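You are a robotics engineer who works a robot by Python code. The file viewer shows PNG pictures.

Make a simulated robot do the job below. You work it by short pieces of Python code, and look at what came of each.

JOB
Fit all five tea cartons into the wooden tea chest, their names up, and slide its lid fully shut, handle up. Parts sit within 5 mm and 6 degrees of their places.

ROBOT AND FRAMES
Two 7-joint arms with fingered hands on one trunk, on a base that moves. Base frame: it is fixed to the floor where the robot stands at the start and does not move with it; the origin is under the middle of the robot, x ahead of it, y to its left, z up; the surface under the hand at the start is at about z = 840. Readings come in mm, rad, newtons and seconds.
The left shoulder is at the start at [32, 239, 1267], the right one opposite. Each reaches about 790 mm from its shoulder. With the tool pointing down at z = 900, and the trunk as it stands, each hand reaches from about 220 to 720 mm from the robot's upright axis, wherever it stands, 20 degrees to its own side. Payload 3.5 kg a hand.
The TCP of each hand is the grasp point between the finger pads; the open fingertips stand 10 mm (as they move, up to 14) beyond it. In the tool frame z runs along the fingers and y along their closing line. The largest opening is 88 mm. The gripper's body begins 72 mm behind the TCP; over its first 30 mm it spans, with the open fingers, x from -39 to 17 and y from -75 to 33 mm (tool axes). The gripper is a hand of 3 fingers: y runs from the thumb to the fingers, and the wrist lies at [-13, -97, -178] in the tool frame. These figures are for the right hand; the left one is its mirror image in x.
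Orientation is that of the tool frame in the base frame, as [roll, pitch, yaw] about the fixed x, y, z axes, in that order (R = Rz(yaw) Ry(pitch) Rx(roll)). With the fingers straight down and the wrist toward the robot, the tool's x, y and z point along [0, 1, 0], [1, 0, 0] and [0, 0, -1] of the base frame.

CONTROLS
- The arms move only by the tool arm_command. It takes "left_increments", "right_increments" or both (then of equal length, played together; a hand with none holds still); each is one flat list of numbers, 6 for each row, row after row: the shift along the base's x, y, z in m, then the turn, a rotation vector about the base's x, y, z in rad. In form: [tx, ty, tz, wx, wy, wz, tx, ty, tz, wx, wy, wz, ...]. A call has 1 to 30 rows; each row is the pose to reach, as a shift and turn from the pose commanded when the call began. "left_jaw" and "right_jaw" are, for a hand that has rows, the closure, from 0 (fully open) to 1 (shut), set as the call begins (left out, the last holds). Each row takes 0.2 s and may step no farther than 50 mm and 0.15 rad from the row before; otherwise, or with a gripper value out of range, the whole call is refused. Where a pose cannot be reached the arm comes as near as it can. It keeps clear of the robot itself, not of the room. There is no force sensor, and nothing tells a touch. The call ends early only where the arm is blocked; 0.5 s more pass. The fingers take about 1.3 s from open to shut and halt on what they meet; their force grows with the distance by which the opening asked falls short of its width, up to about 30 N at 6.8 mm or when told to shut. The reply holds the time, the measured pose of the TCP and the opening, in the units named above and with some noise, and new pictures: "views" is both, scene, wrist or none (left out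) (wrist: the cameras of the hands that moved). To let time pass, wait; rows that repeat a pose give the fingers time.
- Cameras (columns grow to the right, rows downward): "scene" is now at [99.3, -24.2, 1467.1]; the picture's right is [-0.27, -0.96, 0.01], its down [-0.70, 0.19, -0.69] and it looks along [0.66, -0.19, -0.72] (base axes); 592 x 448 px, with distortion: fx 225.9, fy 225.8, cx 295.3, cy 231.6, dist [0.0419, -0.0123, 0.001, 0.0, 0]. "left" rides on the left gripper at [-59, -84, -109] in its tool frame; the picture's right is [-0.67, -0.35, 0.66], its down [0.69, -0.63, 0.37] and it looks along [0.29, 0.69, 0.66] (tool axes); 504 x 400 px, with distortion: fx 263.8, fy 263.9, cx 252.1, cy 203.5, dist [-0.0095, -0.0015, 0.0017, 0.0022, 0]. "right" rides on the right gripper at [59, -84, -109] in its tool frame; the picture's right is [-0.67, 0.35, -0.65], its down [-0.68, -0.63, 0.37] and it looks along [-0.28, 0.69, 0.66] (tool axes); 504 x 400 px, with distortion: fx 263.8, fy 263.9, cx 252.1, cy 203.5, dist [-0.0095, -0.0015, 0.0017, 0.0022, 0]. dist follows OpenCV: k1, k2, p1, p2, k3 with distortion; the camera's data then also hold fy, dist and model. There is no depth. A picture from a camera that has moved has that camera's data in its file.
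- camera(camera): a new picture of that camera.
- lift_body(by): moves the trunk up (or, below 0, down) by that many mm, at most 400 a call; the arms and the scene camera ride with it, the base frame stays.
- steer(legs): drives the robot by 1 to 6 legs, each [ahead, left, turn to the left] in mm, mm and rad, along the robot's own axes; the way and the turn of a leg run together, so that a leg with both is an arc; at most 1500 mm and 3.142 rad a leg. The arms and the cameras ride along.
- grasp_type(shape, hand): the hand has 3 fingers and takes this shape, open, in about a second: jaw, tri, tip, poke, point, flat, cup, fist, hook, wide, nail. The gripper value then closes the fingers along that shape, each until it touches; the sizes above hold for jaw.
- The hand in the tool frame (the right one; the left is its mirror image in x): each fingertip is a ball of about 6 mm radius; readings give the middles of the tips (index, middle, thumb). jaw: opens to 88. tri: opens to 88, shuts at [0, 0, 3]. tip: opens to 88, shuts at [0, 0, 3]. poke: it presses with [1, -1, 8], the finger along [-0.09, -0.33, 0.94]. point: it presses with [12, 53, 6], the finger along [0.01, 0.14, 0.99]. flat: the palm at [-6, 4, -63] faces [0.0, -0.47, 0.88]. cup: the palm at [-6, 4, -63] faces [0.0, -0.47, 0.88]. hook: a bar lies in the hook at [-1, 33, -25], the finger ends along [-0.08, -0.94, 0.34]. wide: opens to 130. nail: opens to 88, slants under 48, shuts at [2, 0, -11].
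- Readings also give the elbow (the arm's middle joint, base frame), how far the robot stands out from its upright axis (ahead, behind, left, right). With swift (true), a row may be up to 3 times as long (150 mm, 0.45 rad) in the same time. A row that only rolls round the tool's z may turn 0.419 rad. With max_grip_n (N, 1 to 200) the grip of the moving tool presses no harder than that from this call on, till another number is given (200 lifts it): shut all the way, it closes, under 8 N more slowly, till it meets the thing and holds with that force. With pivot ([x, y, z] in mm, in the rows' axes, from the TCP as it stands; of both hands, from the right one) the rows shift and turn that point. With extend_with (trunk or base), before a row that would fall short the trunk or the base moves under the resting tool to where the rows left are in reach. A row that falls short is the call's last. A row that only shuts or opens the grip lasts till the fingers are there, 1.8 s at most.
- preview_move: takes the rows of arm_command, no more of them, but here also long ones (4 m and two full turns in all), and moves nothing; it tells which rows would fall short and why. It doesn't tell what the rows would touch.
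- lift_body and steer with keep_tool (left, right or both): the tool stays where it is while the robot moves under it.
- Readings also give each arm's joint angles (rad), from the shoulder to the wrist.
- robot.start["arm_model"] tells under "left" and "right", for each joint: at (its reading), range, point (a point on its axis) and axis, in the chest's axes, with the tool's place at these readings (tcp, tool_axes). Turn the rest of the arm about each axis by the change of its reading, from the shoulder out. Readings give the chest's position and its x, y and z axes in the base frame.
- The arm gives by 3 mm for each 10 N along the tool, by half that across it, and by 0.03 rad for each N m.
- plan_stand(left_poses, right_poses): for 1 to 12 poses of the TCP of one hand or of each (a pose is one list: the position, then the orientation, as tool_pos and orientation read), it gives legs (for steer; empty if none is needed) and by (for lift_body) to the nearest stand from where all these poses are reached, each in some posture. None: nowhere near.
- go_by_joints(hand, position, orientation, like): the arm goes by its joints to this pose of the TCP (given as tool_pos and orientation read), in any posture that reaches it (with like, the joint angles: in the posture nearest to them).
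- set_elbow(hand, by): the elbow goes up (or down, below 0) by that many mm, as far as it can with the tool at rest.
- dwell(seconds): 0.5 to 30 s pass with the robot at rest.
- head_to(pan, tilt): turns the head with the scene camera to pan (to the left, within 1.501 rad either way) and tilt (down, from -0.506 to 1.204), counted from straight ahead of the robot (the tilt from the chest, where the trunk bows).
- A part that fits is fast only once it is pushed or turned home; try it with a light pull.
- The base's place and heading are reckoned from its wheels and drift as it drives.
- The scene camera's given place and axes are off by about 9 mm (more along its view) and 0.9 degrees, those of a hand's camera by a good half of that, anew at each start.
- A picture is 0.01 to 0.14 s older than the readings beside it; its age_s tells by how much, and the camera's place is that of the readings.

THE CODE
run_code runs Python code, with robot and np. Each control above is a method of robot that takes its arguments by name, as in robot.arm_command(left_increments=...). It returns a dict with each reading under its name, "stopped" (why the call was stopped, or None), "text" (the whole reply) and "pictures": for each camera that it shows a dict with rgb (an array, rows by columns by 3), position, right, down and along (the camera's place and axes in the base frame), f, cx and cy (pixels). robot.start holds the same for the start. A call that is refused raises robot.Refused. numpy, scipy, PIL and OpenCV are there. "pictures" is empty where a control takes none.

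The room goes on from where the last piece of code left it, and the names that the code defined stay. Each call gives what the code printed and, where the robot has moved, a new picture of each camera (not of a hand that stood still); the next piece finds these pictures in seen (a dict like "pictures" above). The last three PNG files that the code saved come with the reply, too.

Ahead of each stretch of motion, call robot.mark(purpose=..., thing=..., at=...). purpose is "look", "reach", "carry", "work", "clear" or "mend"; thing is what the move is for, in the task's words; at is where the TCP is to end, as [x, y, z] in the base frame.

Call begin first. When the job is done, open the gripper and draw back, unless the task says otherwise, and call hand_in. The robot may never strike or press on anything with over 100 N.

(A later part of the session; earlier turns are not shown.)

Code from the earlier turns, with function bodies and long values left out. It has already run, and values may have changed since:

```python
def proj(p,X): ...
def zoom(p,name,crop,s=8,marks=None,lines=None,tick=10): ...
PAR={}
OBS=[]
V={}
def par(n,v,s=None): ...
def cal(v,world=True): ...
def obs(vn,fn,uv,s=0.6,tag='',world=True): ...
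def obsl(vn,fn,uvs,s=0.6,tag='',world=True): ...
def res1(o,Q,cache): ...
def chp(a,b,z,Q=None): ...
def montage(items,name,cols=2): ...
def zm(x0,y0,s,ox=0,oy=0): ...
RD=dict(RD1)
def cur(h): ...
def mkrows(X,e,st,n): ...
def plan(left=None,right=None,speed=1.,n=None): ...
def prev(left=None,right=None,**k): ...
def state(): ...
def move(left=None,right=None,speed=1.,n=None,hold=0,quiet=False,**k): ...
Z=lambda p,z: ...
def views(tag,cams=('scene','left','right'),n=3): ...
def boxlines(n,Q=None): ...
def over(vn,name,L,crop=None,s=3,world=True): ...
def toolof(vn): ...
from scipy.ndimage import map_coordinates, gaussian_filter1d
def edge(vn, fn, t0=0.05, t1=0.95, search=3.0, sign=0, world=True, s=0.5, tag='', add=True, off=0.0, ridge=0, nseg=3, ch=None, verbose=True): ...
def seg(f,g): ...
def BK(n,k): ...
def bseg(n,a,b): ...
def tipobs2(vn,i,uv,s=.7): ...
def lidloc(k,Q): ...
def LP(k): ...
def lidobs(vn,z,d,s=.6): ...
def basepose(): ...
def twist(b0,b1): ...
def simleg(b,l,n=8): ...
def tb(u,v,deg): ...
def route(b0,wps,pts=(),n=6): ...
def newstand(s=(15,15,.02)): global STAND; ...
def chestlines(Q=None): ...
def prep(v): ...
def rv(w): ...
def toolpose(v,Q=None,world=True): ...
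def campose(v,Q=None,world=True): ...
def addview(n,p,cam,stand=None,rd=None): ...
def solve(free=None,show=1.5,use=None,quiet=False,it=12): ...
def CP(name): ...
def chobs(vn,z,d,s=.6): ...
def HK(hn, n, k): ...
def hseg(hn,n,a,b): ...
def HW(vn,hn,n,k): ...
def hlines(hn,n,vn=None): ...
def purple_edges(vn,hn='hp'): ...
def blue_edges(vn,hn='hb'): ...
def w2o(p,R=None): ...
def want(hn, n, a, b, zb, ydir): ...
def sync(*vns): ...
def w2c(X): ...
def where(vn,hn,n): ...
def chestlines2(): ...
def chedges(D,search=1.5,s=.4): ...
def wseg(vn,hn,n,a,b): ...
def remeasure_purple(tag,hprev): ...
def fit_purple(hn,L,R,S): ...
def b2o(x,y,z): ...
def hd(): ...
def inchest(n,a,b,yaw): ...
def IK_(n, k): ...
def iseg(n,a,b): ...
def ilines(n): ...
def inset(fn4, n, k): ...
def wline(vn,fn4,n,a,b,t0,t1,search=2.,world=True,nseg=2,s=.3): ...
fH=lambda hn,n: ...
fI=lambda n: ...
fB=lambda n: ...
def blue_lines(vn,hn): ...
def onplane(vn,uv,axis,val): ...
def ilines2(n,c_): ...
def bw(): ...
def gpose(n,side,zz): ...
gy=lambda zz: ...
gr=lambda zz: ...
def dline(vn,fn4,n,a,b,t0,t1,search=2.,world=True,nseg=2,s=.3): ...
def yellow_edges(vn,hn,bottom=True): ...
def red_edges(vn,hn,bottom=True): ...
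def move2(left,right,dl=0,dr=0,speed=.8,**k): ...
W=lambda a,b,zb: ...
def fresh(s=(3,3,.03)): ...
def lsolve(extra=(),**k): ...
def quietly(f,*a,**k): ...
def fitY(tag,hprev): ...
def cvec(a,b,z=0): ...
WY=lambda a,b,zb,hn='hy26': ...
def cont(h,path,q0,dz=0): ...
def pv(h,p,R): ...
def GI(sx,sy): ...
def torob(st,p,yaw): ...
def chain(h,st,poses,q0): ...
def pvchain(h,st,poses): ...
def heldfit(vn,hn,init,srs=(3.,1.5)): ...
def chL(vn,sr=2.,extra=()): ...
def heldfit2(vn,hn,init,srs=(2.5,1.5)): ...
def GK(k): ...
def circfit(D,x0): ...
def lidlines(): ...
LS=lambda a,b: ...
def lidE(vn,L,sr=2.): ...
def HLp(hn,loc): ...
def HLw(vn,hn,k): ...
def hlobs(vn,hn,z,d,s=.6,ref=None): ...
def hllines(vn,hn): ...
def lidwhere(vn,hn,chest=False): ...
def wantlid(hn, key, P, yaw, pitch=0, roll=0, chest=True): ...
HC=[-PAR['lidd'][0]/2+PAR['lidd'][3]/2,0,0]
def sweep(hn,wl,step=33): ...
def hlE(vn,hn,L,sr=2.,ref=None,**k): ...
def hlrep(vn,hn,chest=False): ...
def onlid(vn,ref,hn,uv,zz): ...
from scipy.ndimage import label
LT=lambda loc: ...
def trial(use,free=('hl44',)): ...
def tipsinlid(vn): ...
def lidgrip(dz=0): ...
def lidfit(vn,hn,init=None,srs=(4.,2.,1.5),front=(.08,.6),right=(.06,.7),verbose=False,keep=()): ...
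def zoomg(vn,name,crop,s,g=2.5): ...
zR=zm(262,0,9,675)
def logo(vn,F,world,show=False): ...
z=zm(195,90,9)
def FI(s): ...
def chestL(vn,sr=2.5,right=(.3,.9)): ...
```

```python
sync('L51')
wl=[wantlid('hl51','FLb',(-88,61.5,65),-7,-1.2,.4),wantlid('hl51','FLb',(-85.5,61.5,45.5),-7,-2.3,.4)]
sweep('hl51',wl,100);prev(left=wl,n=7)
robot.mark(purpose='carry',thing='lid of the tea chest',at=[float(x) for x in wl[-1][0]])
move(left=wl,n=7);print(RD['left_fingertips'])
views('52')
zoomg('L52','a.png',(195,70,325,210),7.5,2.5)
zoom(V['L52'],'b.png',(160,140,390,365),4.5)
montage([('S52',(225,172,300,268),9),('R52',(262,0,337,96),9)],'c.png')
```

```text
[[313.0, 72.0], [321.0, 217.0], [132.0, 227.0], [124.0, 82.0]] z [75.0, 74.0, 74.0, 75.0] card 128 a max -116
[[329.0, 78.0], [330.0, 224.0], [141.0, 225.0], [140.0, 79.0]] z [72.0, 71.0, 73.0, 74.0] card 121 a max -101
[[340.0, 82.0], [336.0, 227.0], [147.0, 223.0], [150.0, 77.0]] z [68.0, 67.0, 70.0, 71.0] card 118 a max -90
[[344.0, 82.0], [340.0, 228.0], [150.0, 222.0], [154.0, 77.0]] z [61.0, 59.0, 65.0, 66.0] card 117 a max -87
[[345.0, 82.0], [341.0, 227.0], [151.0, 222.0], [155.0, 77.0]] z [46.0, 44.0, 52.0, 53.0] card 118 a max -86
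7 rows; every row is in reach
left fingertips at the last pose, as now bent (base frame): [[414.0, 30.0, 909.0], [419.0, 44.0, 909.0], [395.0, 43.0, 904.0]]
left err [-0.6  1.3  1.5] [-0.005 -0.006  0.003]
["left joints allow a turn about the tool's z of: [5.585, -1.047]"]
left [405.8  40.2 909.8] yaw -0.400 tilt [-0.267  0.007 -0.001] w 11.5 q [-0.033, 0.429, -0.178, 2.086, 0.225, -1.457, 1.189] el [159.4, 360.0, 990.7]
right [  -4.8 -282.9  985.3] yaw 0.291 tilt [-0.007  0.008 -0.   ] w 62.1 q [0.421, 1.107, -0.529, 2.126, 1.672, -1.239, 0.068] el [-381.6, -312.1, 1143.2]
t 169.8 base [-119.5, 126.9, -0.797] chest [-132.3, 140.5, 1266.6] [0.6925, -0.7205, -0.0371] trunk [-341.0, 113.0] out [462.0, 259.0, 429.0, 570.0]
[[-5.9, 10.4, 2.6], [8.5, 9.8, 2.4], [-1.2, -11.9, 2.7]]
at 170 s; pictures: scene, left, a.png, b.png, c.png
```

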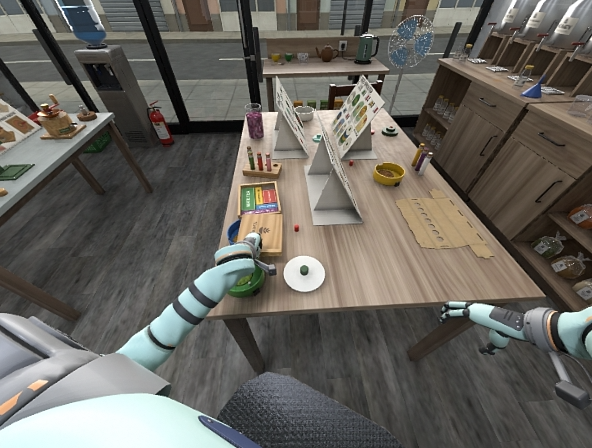

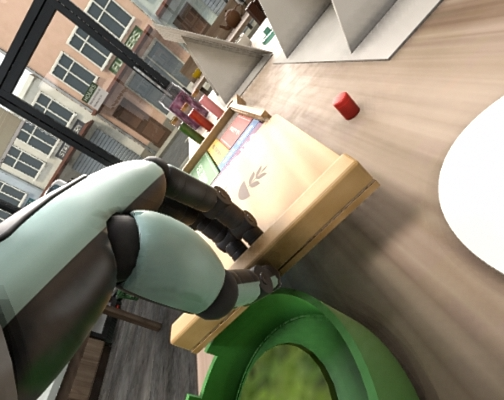

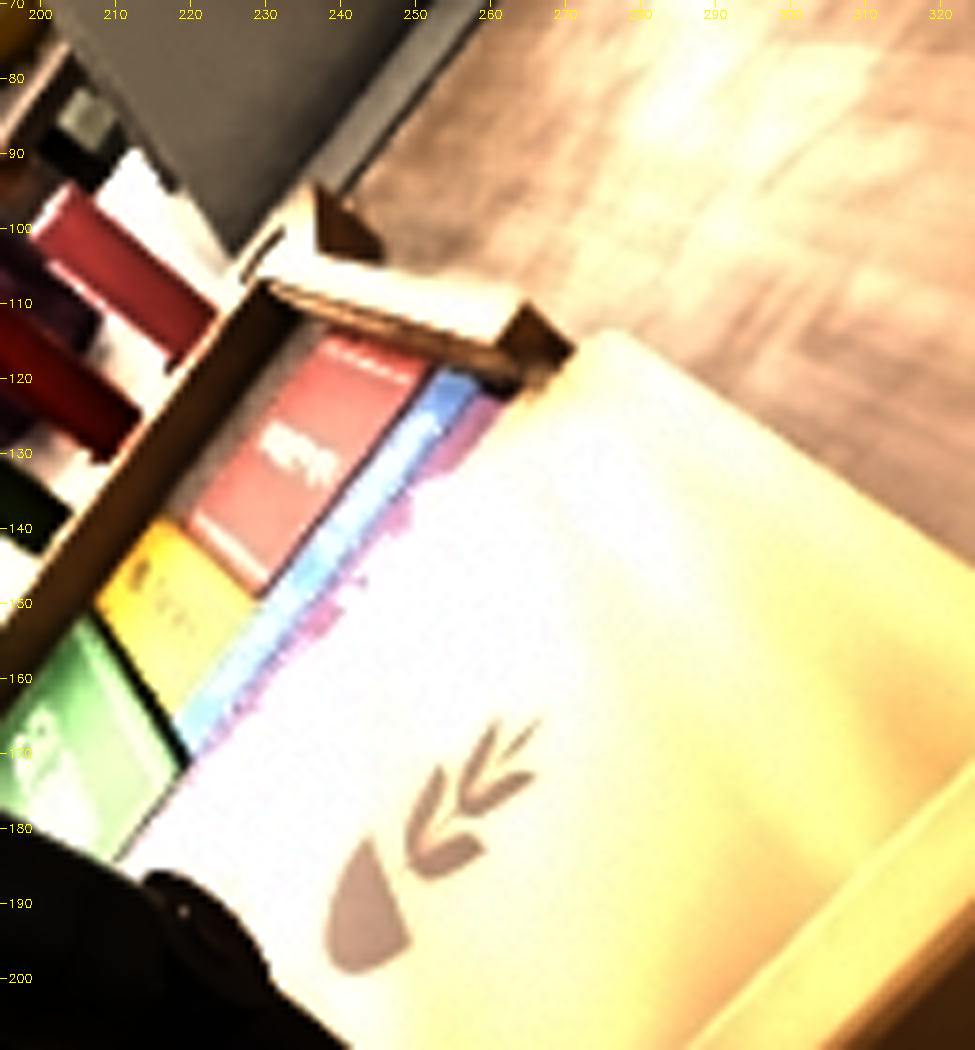

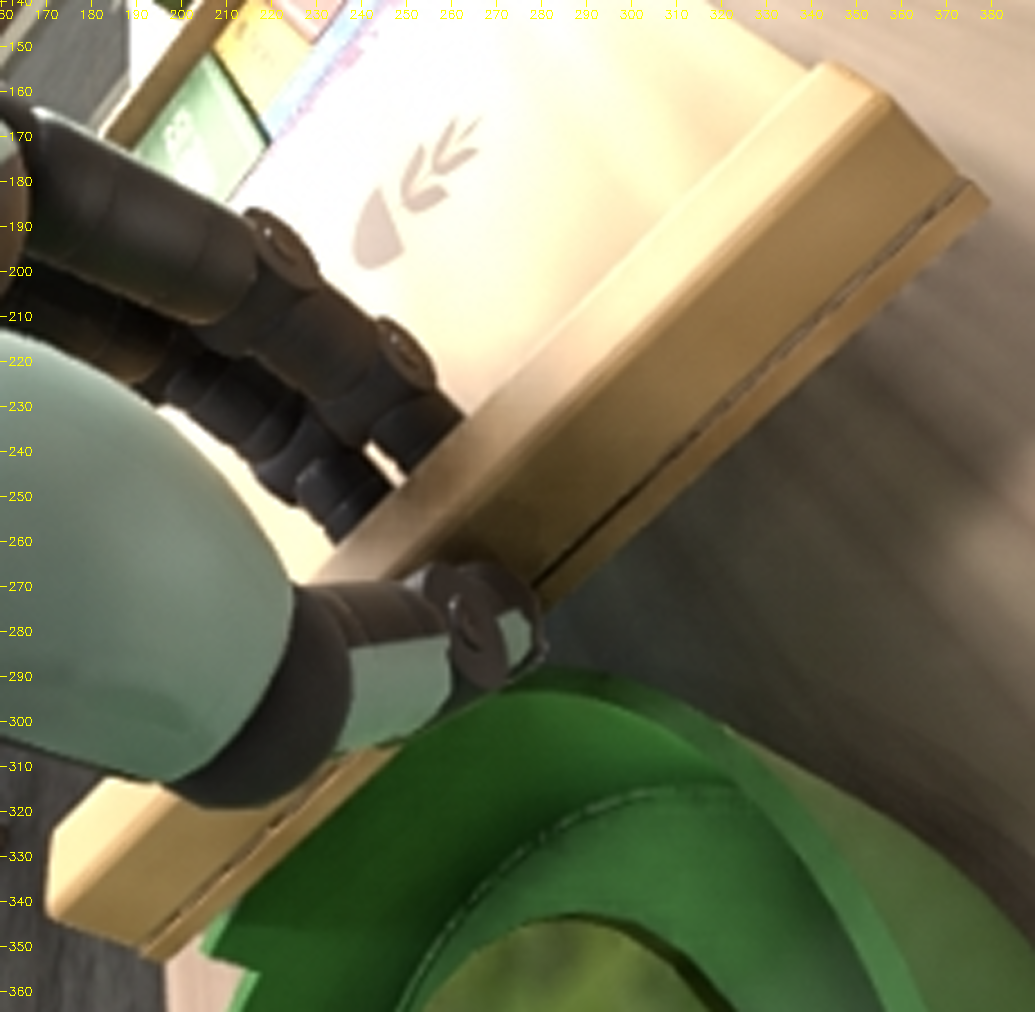

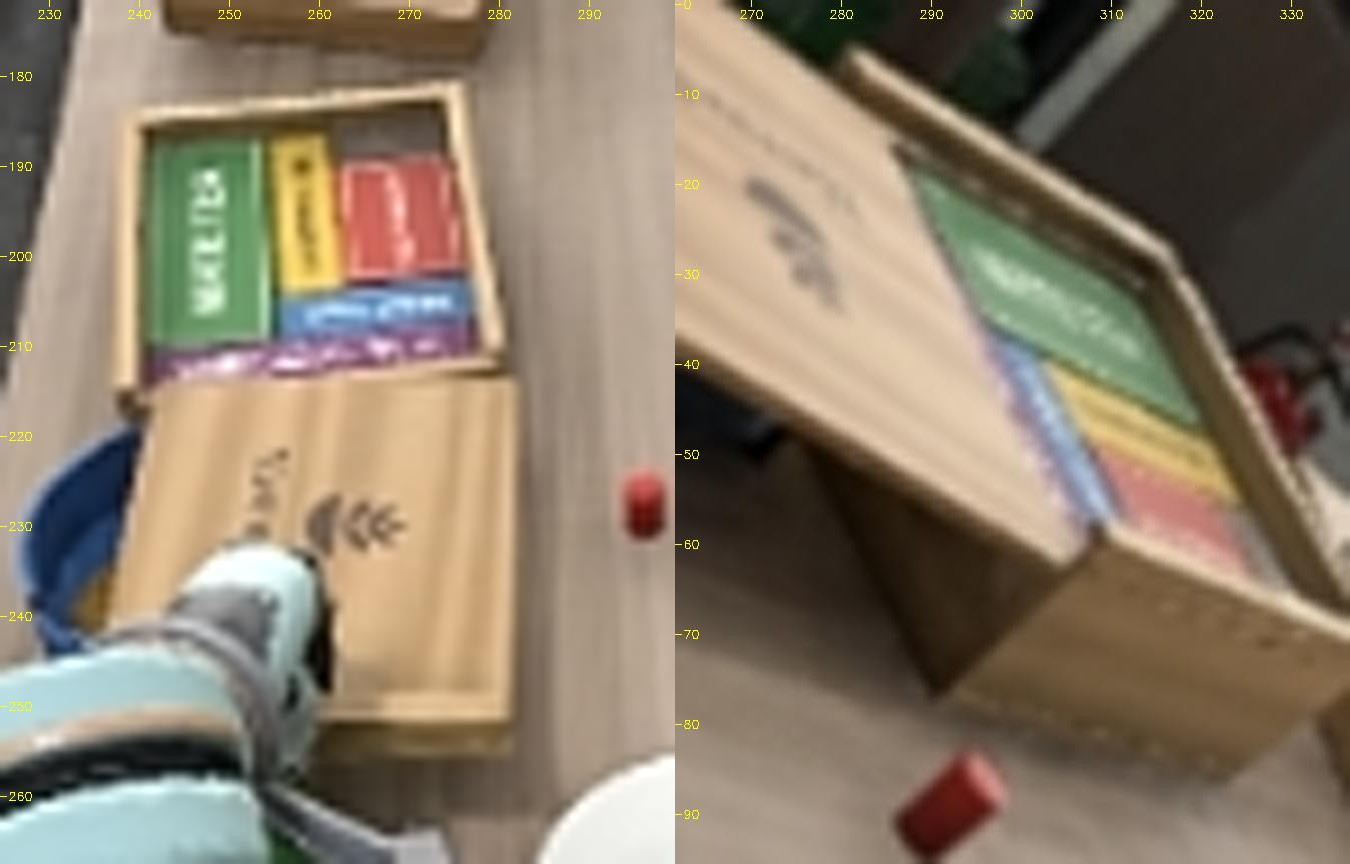

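```python
par('hl52',PAR['hl51'],[3,3,3,.15,.15,.15]);z=zm(195,70,7.5)
obsl('L52',seg(HLp('hl52','FRt'),HLp('hl52','FLt')),[z(*q) for q in[(578,343),(500,422),(195,765),(125,850)]],.6,'fr','tool')
lidfit('L52','hl52',None,(3.,1.5),front=None,right=(.08,.7),verbose=True,keep=('fr',))
obs('L52',FI(-1),z(263,279),.7,'FI-');obs('L52',CP('NRt'),z(526,298),.5,'NRt');obs('L52',CP('pNRt'),z(493,345),.5,'pNRt')
obs('L52',IK_('yellow','++t'),z(93,604),.6,'y');obs('L52',IK_('yellow','+-t'),z(159,517),.6,'y');obs('L52',IK_('yellow','-+t'),z(172,720),.8,'y')
chobs('R52',zm(262,0,9,675),dict(NRb=(938,697),FRb=(1228,781),FLt=(1170,248),NLt=(853,50)),.7)
chedges({'R52':[('NLt','FLt',.1,.95),('FLt','FRt',.05,.6),('NRt','FRt',.08,.9),('NRb','NLb',.1,.6),('NRb','NRt',.1,.6)],'S52':[('NRt','FRt',.1,.95)]},1.5)
lsolve(['st6','hl52'],quiet=True)
hlE('R52','hl52',[('FRt','NRt',.06,.45),('FLt','NLt',.15,.35)],1.5,'L52',sign=0)
hlE('S52','hl52',[('FLt','NLt',.15,.6),('FRt','NRt',.1,.8)],1.8,'L52')
lsolve(['st6','hl52'],quiet=True)
for o in OBS:
    if o['v'][1:]=='52': print(o['v'],o['tag'],res1(o,PAR,{}).round(1),end='; ')
print();hlrep('L52','hl52',True);print(PAR['st6'],PAR['ch'],[PAR[k].round(3).tolist() for k in('v_L52','v_R52','v_S52')])
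p=dict(V['L52']);V['L52']['rgb0']=V['L52']['rgb'];V['L52']['rgb']=(255*(p['rgb']/255.)**2).astype(np.uint8)
over('L52','a.png',hllines('L52','hl52')[:2]+chestlines2()[:4],(215,90,305,170),12);V['L52']['rgb']=V['L52']['rgb0']
over('R52','b.png',hllines('L52','hl52')[:2]+chestlines2()[:4],(262,0,342,96),11)
```

```text
L52 logo [16.48, 0.29] 4493 [15.97, -16.86] 3925
cost 12.4 prior 0.0 n 18 it 2
   L52 hlNRbNLb [0.1, 0.0] [14, 17]
   L52 hlNRbNLb [-0.1, 0.2] [32, 30]
   L52 hlhNLthNLb [0.2, 0.0] [26, 23]
   L52 hlhNRthNRb [0.0, 0.0] [44, 33]
   L52 hlFRtNRt [-0.2, 0.0] [19, 27]
   L52 logo [11.46, -0.71] 4111 [11.73, -17.45] 3720
  res L52 fr [-0.   0.8  1.4  1. ]
cost 12.0 prior 0.0 n 18 it 1
   R52 NLtFLt [0.0, -0.1] [91, 94]
   R52 FLtFRt [-0.4, -0.4] [75, 65]
   R52 NRtFRt [0.4, 0.4] [66, 61]
   R52 NRbNLb [-0.3] [9]
   R52 NRbNRt [0.5, 0.5] [27, 22]
   S52 NRtFRt [-0.3, -0.5] [72, 55]
cost 145.0 prior 25.3 n 232 it 2
   R52 hlFRtNRt [-0.8, -0.7] [71, 74]
   R52 hlFLtNLt [-0.3, -0.3] [90, 89]
   S52 hlFLtNLt [0.6, 0.7] [97, 76]
   S52 hlFRtNRt [0.2, 0.2] [53, 55]
cost 149.0 prior 27.3 n 240 it 2
L52 fr [0.1 1.  1.5 1.1]; L52 hlNRbNLb [0.2 0.1]; L52 hlNRbNLb [-0.1  0.2]; L52 hlhNLthNLb [ 0.2 -0. ]; L52 hlhNRthNRb [ 0. -0.]; L52 hlFRtNRt [-0.2 -0. ]; L52 logo0 [-0.2 -0.2]; L52 logo1 [-0.2 -0.2]; L52 FI- [-0.4 -0.3]; L52 NRt [-0.4  0.5]; L52 pNRt [-0.3 -0.1]; L52 y [ 0.5 -0.2]; L52 y [ 0.5 -0.4]; L52 y [-0.5  0.1]; R52 NRb [-0.2  0.5]; R52 FRb [0.2 0.3]; R52 FLt [-0.2 -0. ]; R52 NLt [-0.2 -0.3]; R52 NLtFLt [-0.2 -0.3]; R52 FLtFRt [-0.3 -0.3]; R52 NRtFRt [0.1 0.1]; R52 NRbNLb [-0.4]; R52 NRbNRt [-0. -0.]; S52 NRtFRt [ 0.2 -0. ]; R52 hlFRtNRt [-0.5 -0.3]; R52 hlFLtNLt [-0. -0.]; S52 hlFLtNLt [0.3 0.4]; S52 hlFRtNRt [-0.1 -0.1]; 
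hl52 [-0.1 -1.2  2.1] [15.92, 1.16, -2.49]
{'FLb': [-84.9, 62.1, 52.2], 'FRb': [-103.5, -82.3, 49.1], 'NLb': [-272.8, 86.3, 54.4], 'NRb': [-291.4, -58.2, 51.3]} pitch up -0.66 roll left-up 1.22 yaw -7.32
tips in lid frame [[11.0, -6.3, 14.7], [11.0, 8.1, 14.6], [-10.2, -0.7, 8.5]]
[19.4 34.8 -0. ] [686.7 -18.7  -0.3] [[0.483, 0.422, -0.351, 0.0, -0.0, -0.0], [0.09, 0.357, 0.309, -0.0, 0.001, 0.001], [-0.161, -0.369, -0.229, -0.001, 0.001, -0.001]]
at 170 s; pictures: a.png, b.png
```

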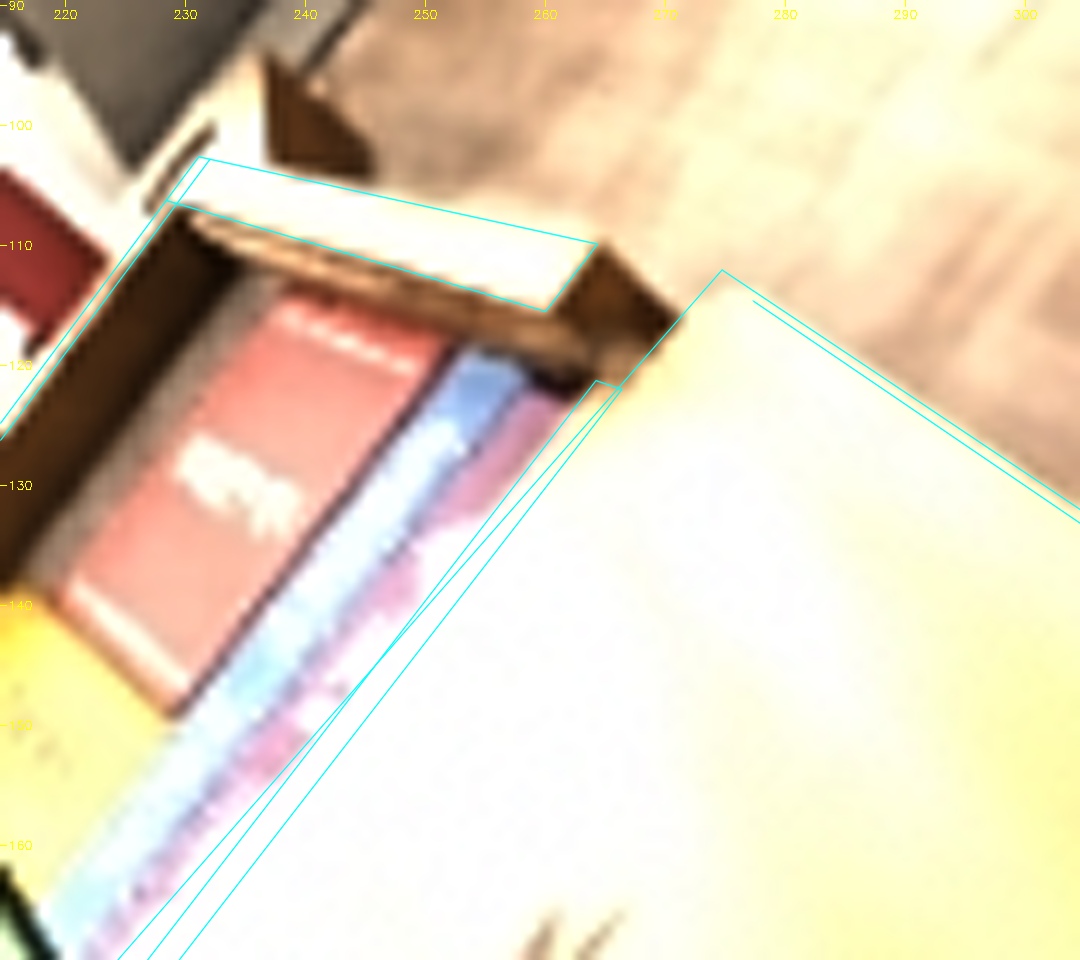

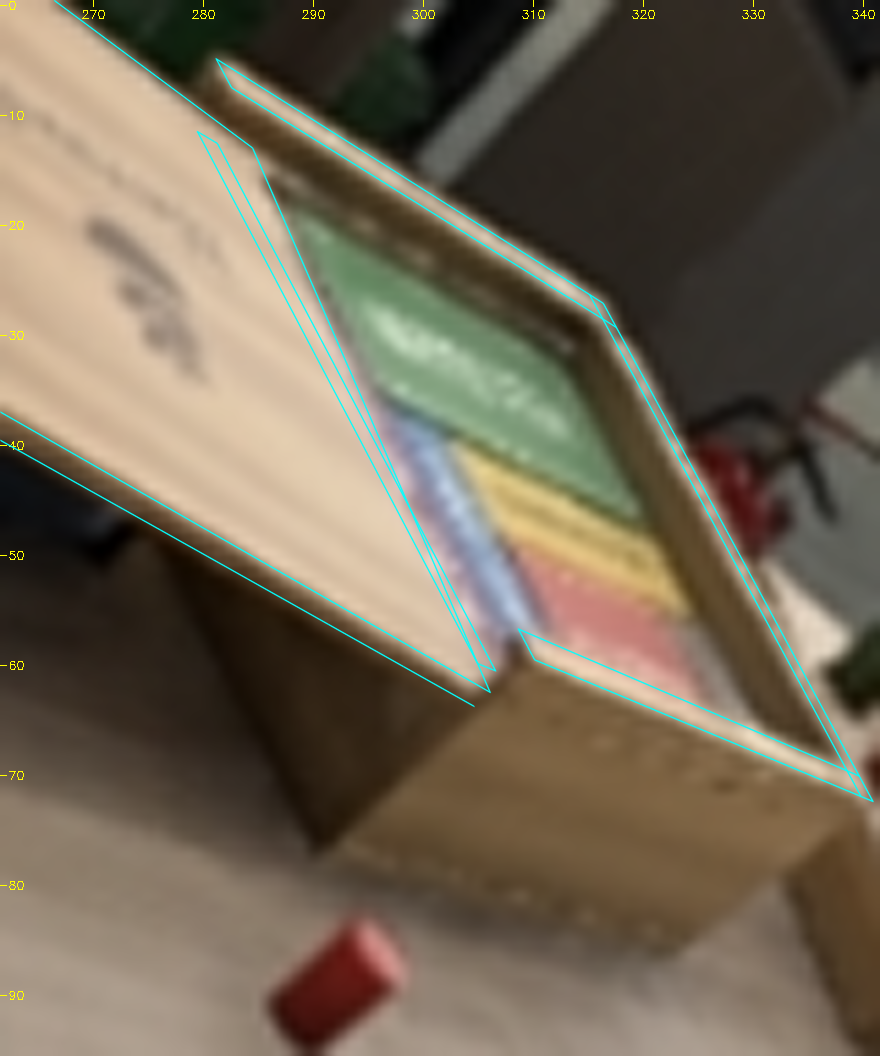

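```python
sync('L52')
wl=[wantlid('hl52',HC,(-275,14.5,52.6),-6.8,-.66,-.3),wantlid('hl52',HC,(-272.2,21,52.4),-2.7,-.66,-.3)]
robot.mark(purpose='work',thing='lid of the tea chest',at=[float(x) for x in wl[-1][0]])
move(left=wl,n=6);print(RD['left_fingertips'])
views('53')
zoomg('L53','a.png',(195,70,325,210),7.5,2.5)
montage([('S53',(225,172,300,268),9),('R53',(262,0,337,96),9)],'c.png')
par('hl53',PAR['hl52'],[3,3,3,.15,.15,.15])
lidfit('L53','hl53',None,(5.,3.,1.5),front=None,right=(.08,.7),verbose=True);hlrep('L53','hl53',True)
over('L53','b.png',hllines('L53','hl53')+chestlines2()[:4],(160,80,400,370),3.6)
```

```text
left err [ 0.8 -0.1  0.6] [ 0.005  0.005 -0.004]
["left joints allow a turn about the tool's z of: [5.585, -0.873]"]
left [412.6  47.  909.2] yaw -0.317 tilt [-0.261 -0.017  0.002] w 11.8 q [-0.035, 0.393, -0.145, 2.079, 0.206, -1.484, 1.229] el [151.4, 350.2, 985.1]
right [  -4.8 -283.   985.3] yaw 0.291 tilt [-0.007  0.008 -0.   ] w 62.1 q [0.421, 1.107, -0.529, 2.126, 1.672, -1.239, 0.068] el [-381.6, -312.1, 1143.2]
t 171.4 base [-119.5, 126.9, -0.797] chest [-132.3, 140.3, 1266.6] [0.6925, -0.7205, -0.0371] trunk [-341.0, 113.0] out [460.0, 259.0, 418.0, 570.0]
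[[-5.6, 9.9, 2.4], [9.7, 11.2, 3.0], [-0.4, -11.7, 2.1]]
no logo max() iterable argument is empty
cost 0.1 prior 0.6 n 5 it 2
   L53 logo [7.0, 0.5] 17 [16.47, -17.54] 17845
no logo 
cost 5.9 prior 2.0 n 9 it 2
   L53 hlNRbNLb [-0.5, 0.7] [6, 19]
   L53 hlNRbNLb [-0.1, 0.0] [50, 20]
   L53 hlhNLthNLb [-0.6, -1.2] [1, 1]
   L53 hlhNRthNRb [0.5, -0.5] [16, 21]
   L53 hlFRtNRt [0.7] [0]
no logo max() iterable argument is empty
  res L53 hlNRbNLb [-0.5  0.7]
cost 9.4 prior 1.2 n 9 it 2
hl53 [0.1 1.2 0.2] [19.74, 2.76, -3.42]
{'FLb': [-84.6, 88.3, 42.2], 'FRb': [-89.6, -57.3, 38.6], 'NLb': [-273.4, 94.3, 58.2], 'NRb': [-278.3, -51.3, 54.6]} pitch up -4.84 roll left-up 1.43 yaw -1.82
tips in lid frame [[8.5, -6.2, 13.1], [11.0, 9.0, 12.4], [-11.5, 0.1, 5.9]]
at 171 s; pictures: scene, left, a.png, c.png, b.png
```

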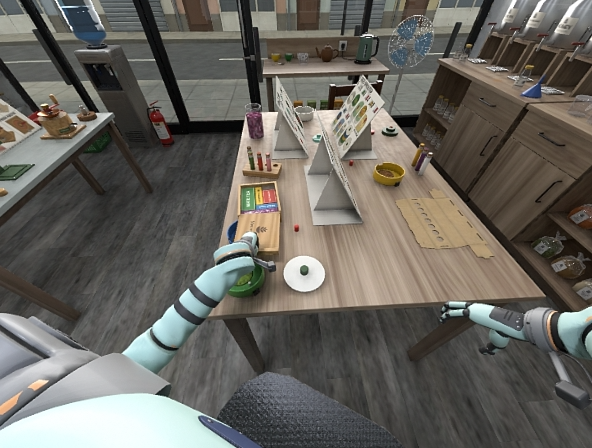

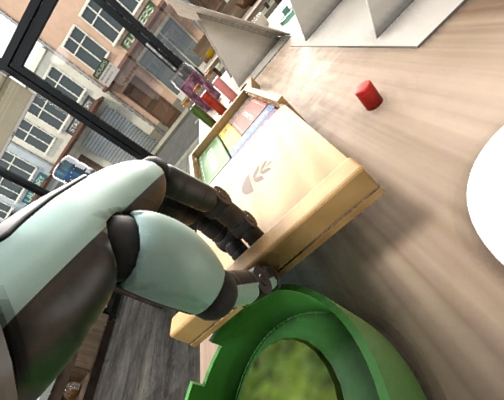

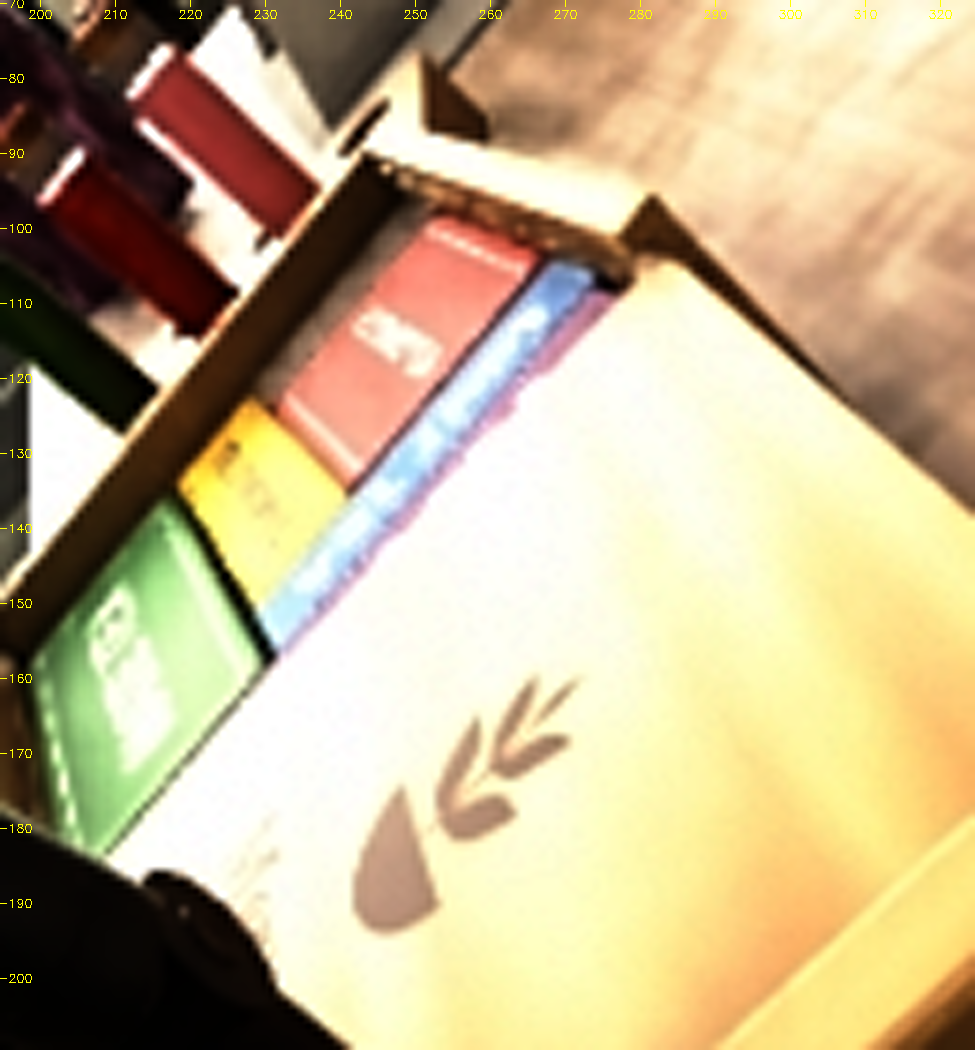

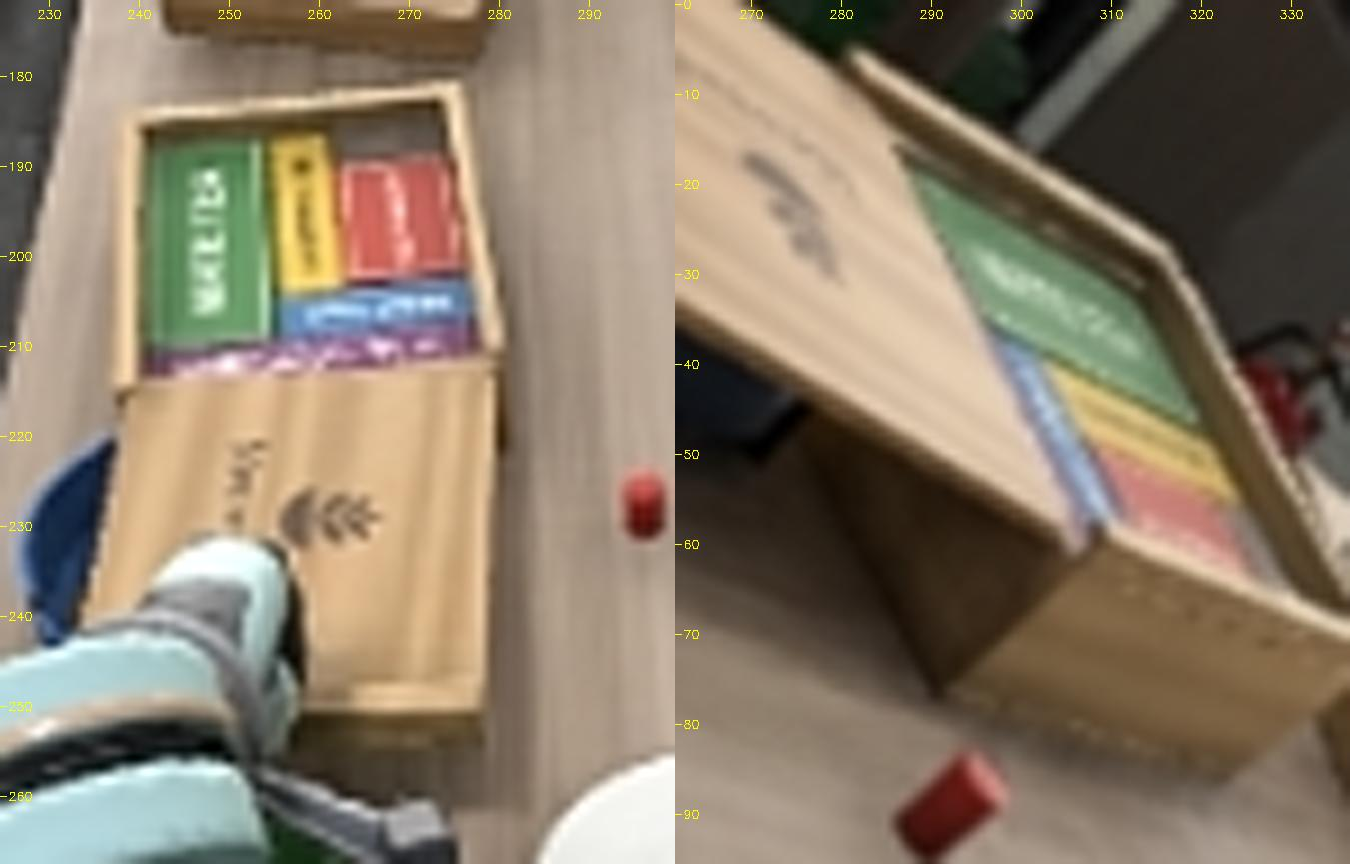

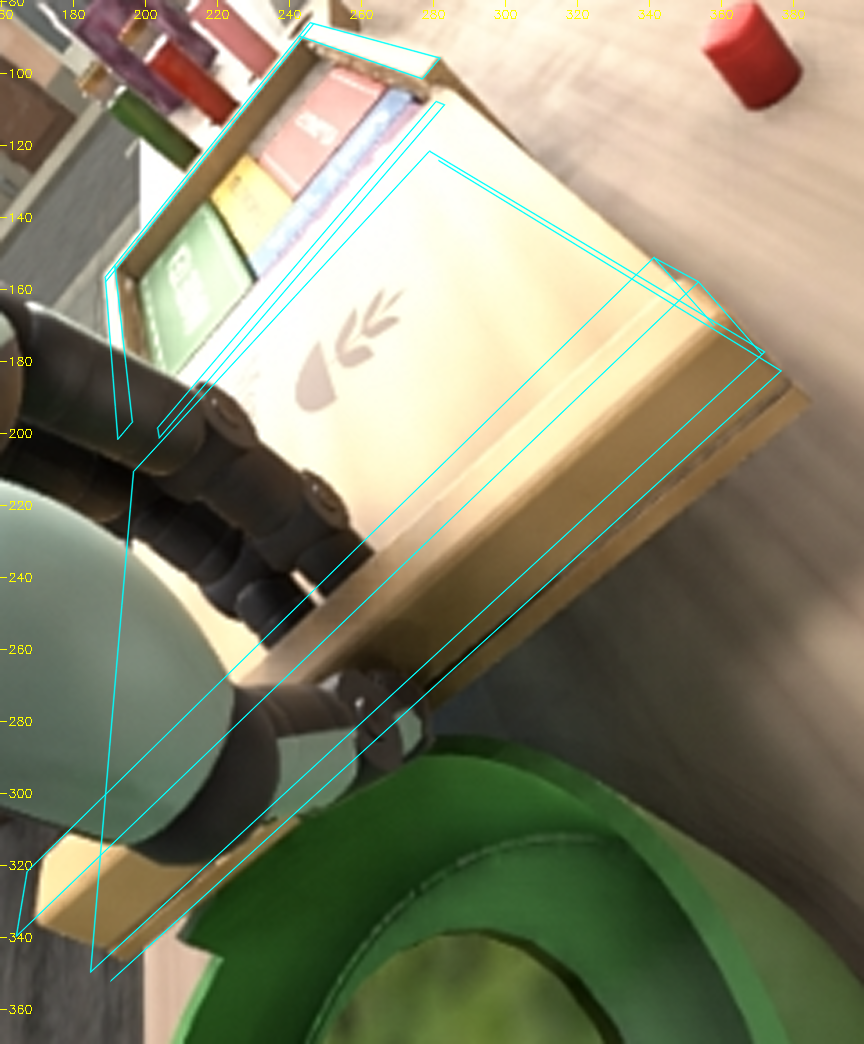

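```python
OBS[:]=[o for o in OBS if o['v']!='L53']
par('hl53',PAR['hl52'],[3,3,3,.15,.15,.15]);z=zm(195,70,7.5)
hlobs('L53','hl53',zm(160,80,3.6),dict(NRb=(812,398),NLb=(128,960),hNLt=(35,922),hNRt=(726,318)),.7)
obsl('L53',seg(HLp('hl53','FRt'),HLp('hl53','FLt')),[z(*q) for q in[(620,297),(550,368),(280,662),(110,851)]],.8,'fr','tool')
obsl('L53',seg(HLp('hl53','FRt'),HLp('hl53','NRt')),[z(*q) for q in[(700,281),(830,392)]],.6,'ri','tool')
solve(free=['hl53'],quiet=True)
lidfit('L53','hl53',None,(2.,1.5),front=None,right=(.2,.7),verbose=True,keep=('fr','ri'))
obs('L53',FI(-1),z(364,149),.7,'FI-');obs('L53',CP('NRt'),z(654,193),.5,'NRt');obs('L53',CP('pNRt'),z(618,238),.5,'pNRt')
obs('L53',IK_('yellow','++t'),z(176,483),.6,'y');obs('L53',IK_('yellow','+-t'),z(246,394),.6,'y')
chobs('R53',zm(262,0,9,675),dict(NRb=(938,697),FRb=(1228,781),FLt=(1170,248),NLt=(855,50)),.7)
chedges({'R53':[('NLt','FLt',.1,.95),('FLt','FRt',.05,.6),('NRt','FRt',.08,.9),('NRb','NRt',.1,.6)],'S53':[('NRt','FRt',.1,.95)]},1.5)
lsolve(['st6','hl53'],quiet=True)
hlE('R53','hl53',[('FRt','NRt',.06,.45),('FLt','NLt',.15,.3)],1.5,'L53',sign=0)
hlE('S53','hl53',[('FLt','NLt',.15,.6),('FRt','NRt',.15,.8)],1.8,'L53')
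lsolve(['st6','hl53'],quiet=True)
for o in OBS:
    if o['v'][1:]=='53': print(o['v'],o['tag'],res1(o,PAR,{}).round(1),end='; ')
print();hlrep('L53','hl53',True);print(PAR['st6'],PAR['ch'],[PAR[k].round(3).tolist() for k in('v_L53','v_R53','v_S53')])
def overg(vn,name,L,crop,s,g=2):
    r0=V[vn]['rgb'];V[vn]['rgb']=(255*(r0/255.)**g).astype(np.uint8);over(vn,name,L,crop,s);V[vn]['rgb']=r0
GR=[np.array([chp(-92.5,s*b_,z_) for b_,z_ in[(70.3,60.8),(70.3,56.2),(74.3,56.2),(74.3,50.3),(60,50.3)]]) for s in(1,-1)]
overg('L53','a.png',hllines('L53','hl53')[:2]+GR,(262,86,307,126),22)
zoomg('L53','c.png',(262,86,307,126),22,1.3)
over('R53','b.png',hllines('L53','hl53')[:2]+chestlines2()[:2]+GR,(262,0,342,96),11)
```

```text
cost 4.3 prior 0.3 n 14 it 2
   L53 logo [11.04, -0.55] 4270 [11.25, -17.74] 3952
cost 3.7 prior 0.3 n 19 it 2
   L53 hlNRbNLb [0.1, 0.0] [17, 17]
   L53 hlNRbNLb [0.1] [55]
   L53 hlhNLthNLb [0.0, -0.1] [29, 18]
   L53 hlhNRthNRb [0.0, 0.0] [23, 21]
   L53 hlFRtNRt [-0.2, 0.0] [90, 53]
   L53 logo [11.93, -0.38] 4269 [12.24, -17.59] 3944
cost 3.9 prior 0.3 n 19 it 1
   R53 NLtFLt [-0.1, -0.1] [92, 94]
   R53 FLtFRt [-0.5, -0.4] [76, 66]
   R53 NRtFRt [0.4] [64]
   R53 NRbNRt [0.4, 0.4] [23, 27]
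   S53 NRtFRt [-0.4, -0.5] [70, 56]
cost 146.4 prior 29.6 n 268 it 1
   R53 hlFRtNRt [-0.6, -0.6] [72, 74]
   R53 hlFLtNLt [-0.3] [87]
   S53 hlFLtNLt [0.5, 0.5] [71, 93]
   S53 hlFRtNRt [-0.2, 0.2] [80, 73]
cost 149.6 prior 30.9 n 275 it 2
L53 fr [0.2 0.7 0.6 0.2]; L53 ri [-0.2 -0.1]; L53 hlNRbNLb [ 0.1 -0. ]; L53 hlNRbNLb [0.]; L53 hlhNLthNLb [ 0.  -0.1]; L53 hlhNRthNRb [-0. -0.]; L53 hlFRtNRt [-0.2 -0. ]; L53 logo0 [ 0.1 -0.3]; L53 logo1 [-0.2  0.2]; L53 FI- [0.1 0.1]; L53 NRt [-0.4 -0. ]; L53 pNRt [-0.5 -0.2]; L53 y [0.4 0. ]; L53 y [0.8 0.1]; R53 NRb [-0.2  0.4]; R53 FRb [0.2 0.2]; R53 FLt [-0.2 -0.1]; R53 NLt [-0.4 -0.4]; R53 NLtFLt [-0.2 -0.1]; R53 FLtFRt [-0.3 -0.2]; R53 NRtFRt [0.2]; R53 NRbNRt [-0.1 -0.1]; S53 NRtFRt [ 0.1 -0. ]; R53 hlFRtNRt [-0.3 -0.3]; R53 hlFLtNLt [-0.1]; S53 hlFLtNLt [0.3 0.3]; S53 hlFRtNRt [-0.3  0. ]; 
hl53 [ 0.4 -1.3  1.8] [15.5, 0.91, 1.54]
{'FLb': [-79.5, 71.5, 51.2], 'FRb': [-97.3, -73.1, 51.1], 'NLb': [-267.6, 94.6, 53.5], 'NRb': [-285.4, -50.0, 53.3]} pitch up -0.68 roll left-up 0.06 yaw -7.02
tips in lid frame [[11.1, -5.6, 14.5], [12.1, 9.7, 14.0], [-9.9, -1.1, 8.9]]
[19.6 34.9 -0. ] [686.6 -18.7  -0.2] [[0.29, -0.057, -0.381, 0.0, 0.001, -0.0], [-0.032, 0.302, 0.165, -0.0, 0.001, 0.002], [-0.113, -0.304, -0.19, -0.001, 0.001, -0.001]]
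at 171 s; pictures: a.png, c.png, b.png
```

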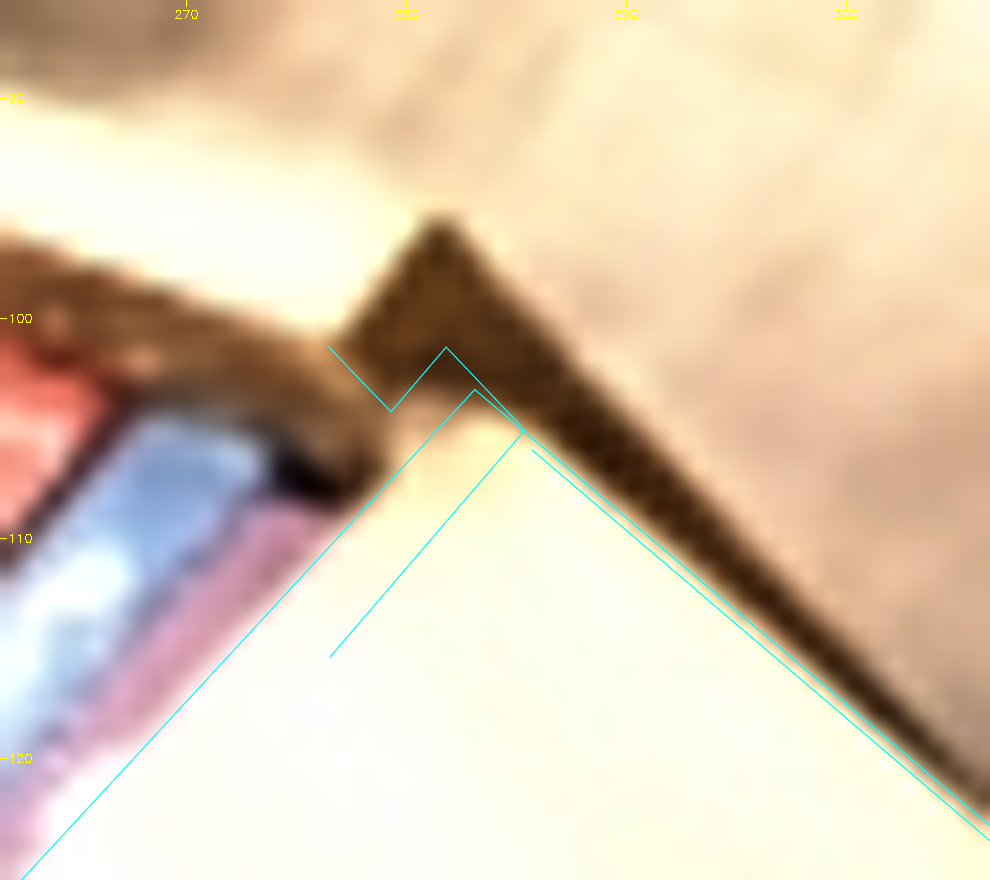

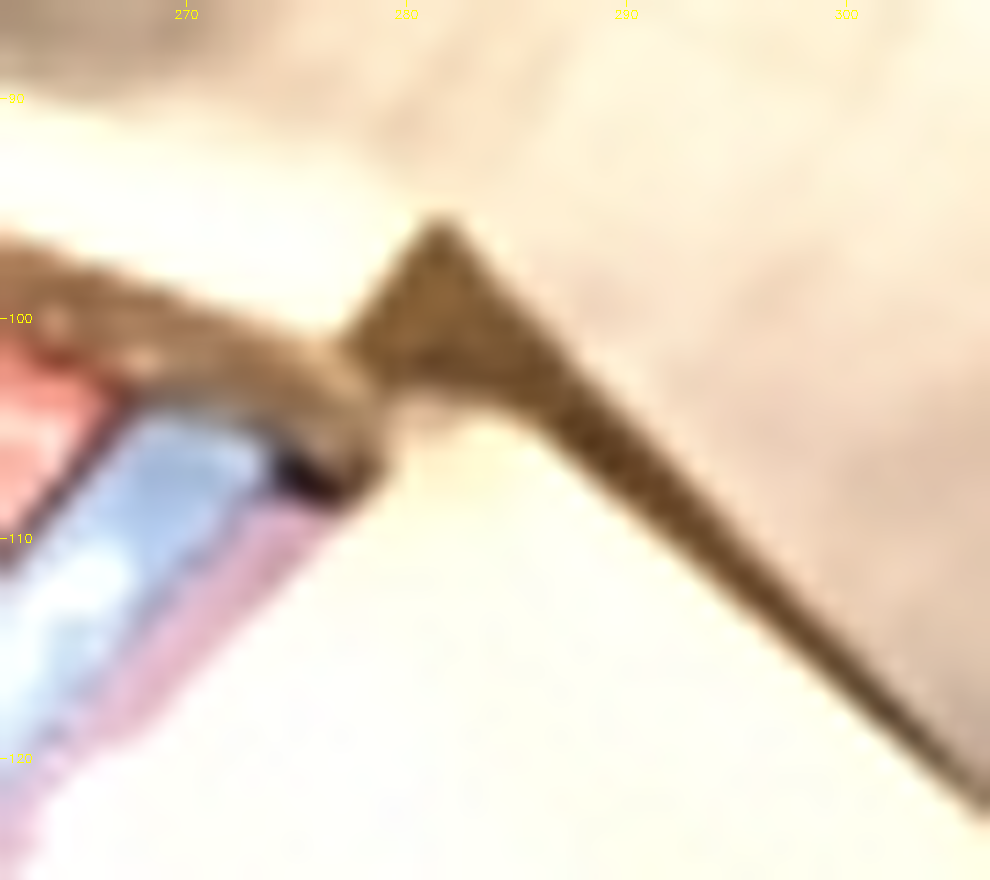

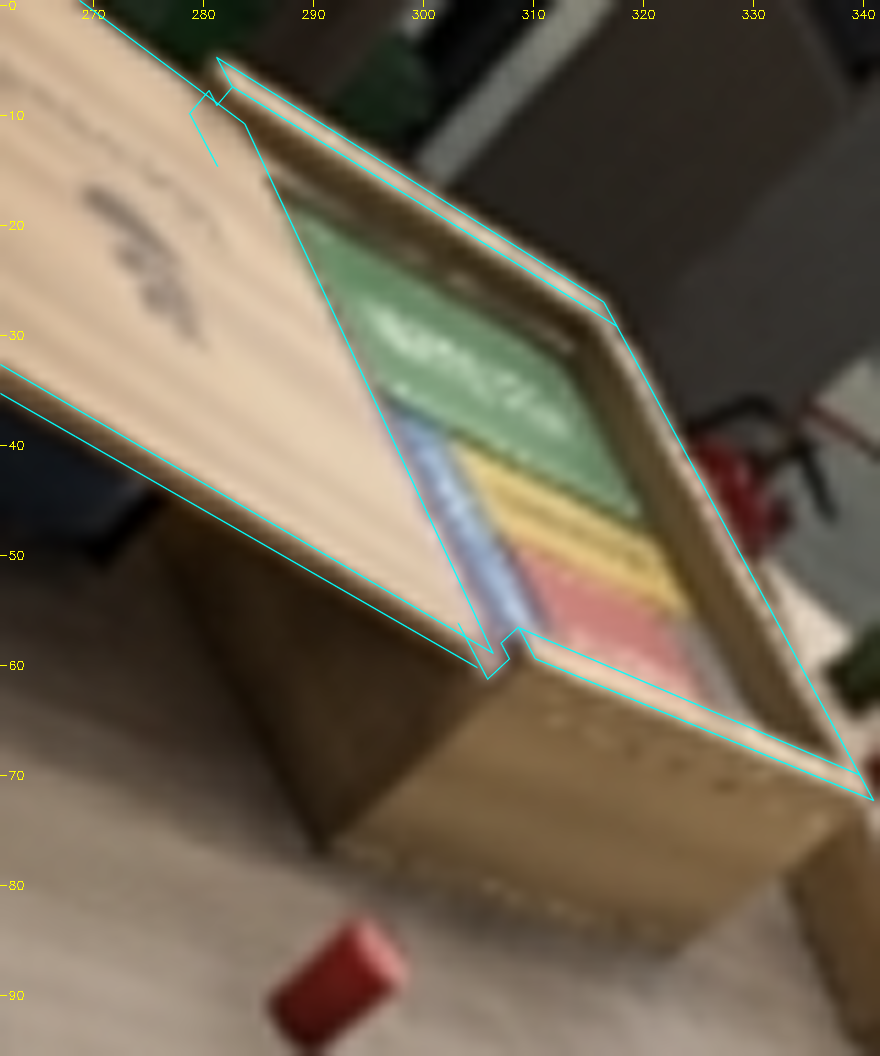

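```python
sync('L53')
wl=[wantlid('hl53',HC,(-268.5,18,52.4),-6.3,-.68,.8),wantlid('hl53',HC,(-263.5,10,52.2),-4.,-.68,.8)]
robot.mark(purpose='work',thing='lid of the tea chest',at=[float(x) for x in wl[-1][0]])
move(left=wl,n=5);print(RD['left_fingertips'])
views('54')
par('hl54',PAR['hl53'],[3,3,3,.15,.15,.15])
zoomg('L54','a.png',(195,70,325,210),7.5,2.5)
montage([('S54',(225,172,300,268),9),('R54',(262,0,337,96),9)],'c.png')
over('L54','b.png',hllines('L54','hl54')+chestlines2()[:4],(160,80,400,370),3.6)
```

```text
left err [-2.4  0.4 -1.3] [-0.002 -0.003 -0.001]
["left joints allow a turn about the tool's z of: [5.585, -0.873]"]
left [415.3  34.2 906.9] yaw -0.270 tilt [-0.263 -0.006  0.001] w 11.8 q [0.016, 0.349, -0.166, 2.033, 0.152, -1.541, 1.279] el [157.1, 332.6, 984.2]
right [  -4.9 -283.   985.3] yaw 0.291 tilt [-0.007  0.008 -0.   ] w 62.1 q [0.421, 1.107, -0.527, 2.128, 1.672, -1.239, 0.068] el [-381.6, -312.1, 1143.2]
t 172.9 base [-119.5, 126.9, -0.797] chest [-132.3, 140.2, 1266.4] [0.6925, -0.7205, -0.0373] trunk [-341.0, 113.0] out [470.0, 259.0, 403.0, 570.0]
[[-5.6, 9.9, 2.4], [9.7, 11.2, 3.0], [-0.4, -11.7, 2.1]]
at 173 s; pictures: scene, left, a.png, c.png, b.png
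```

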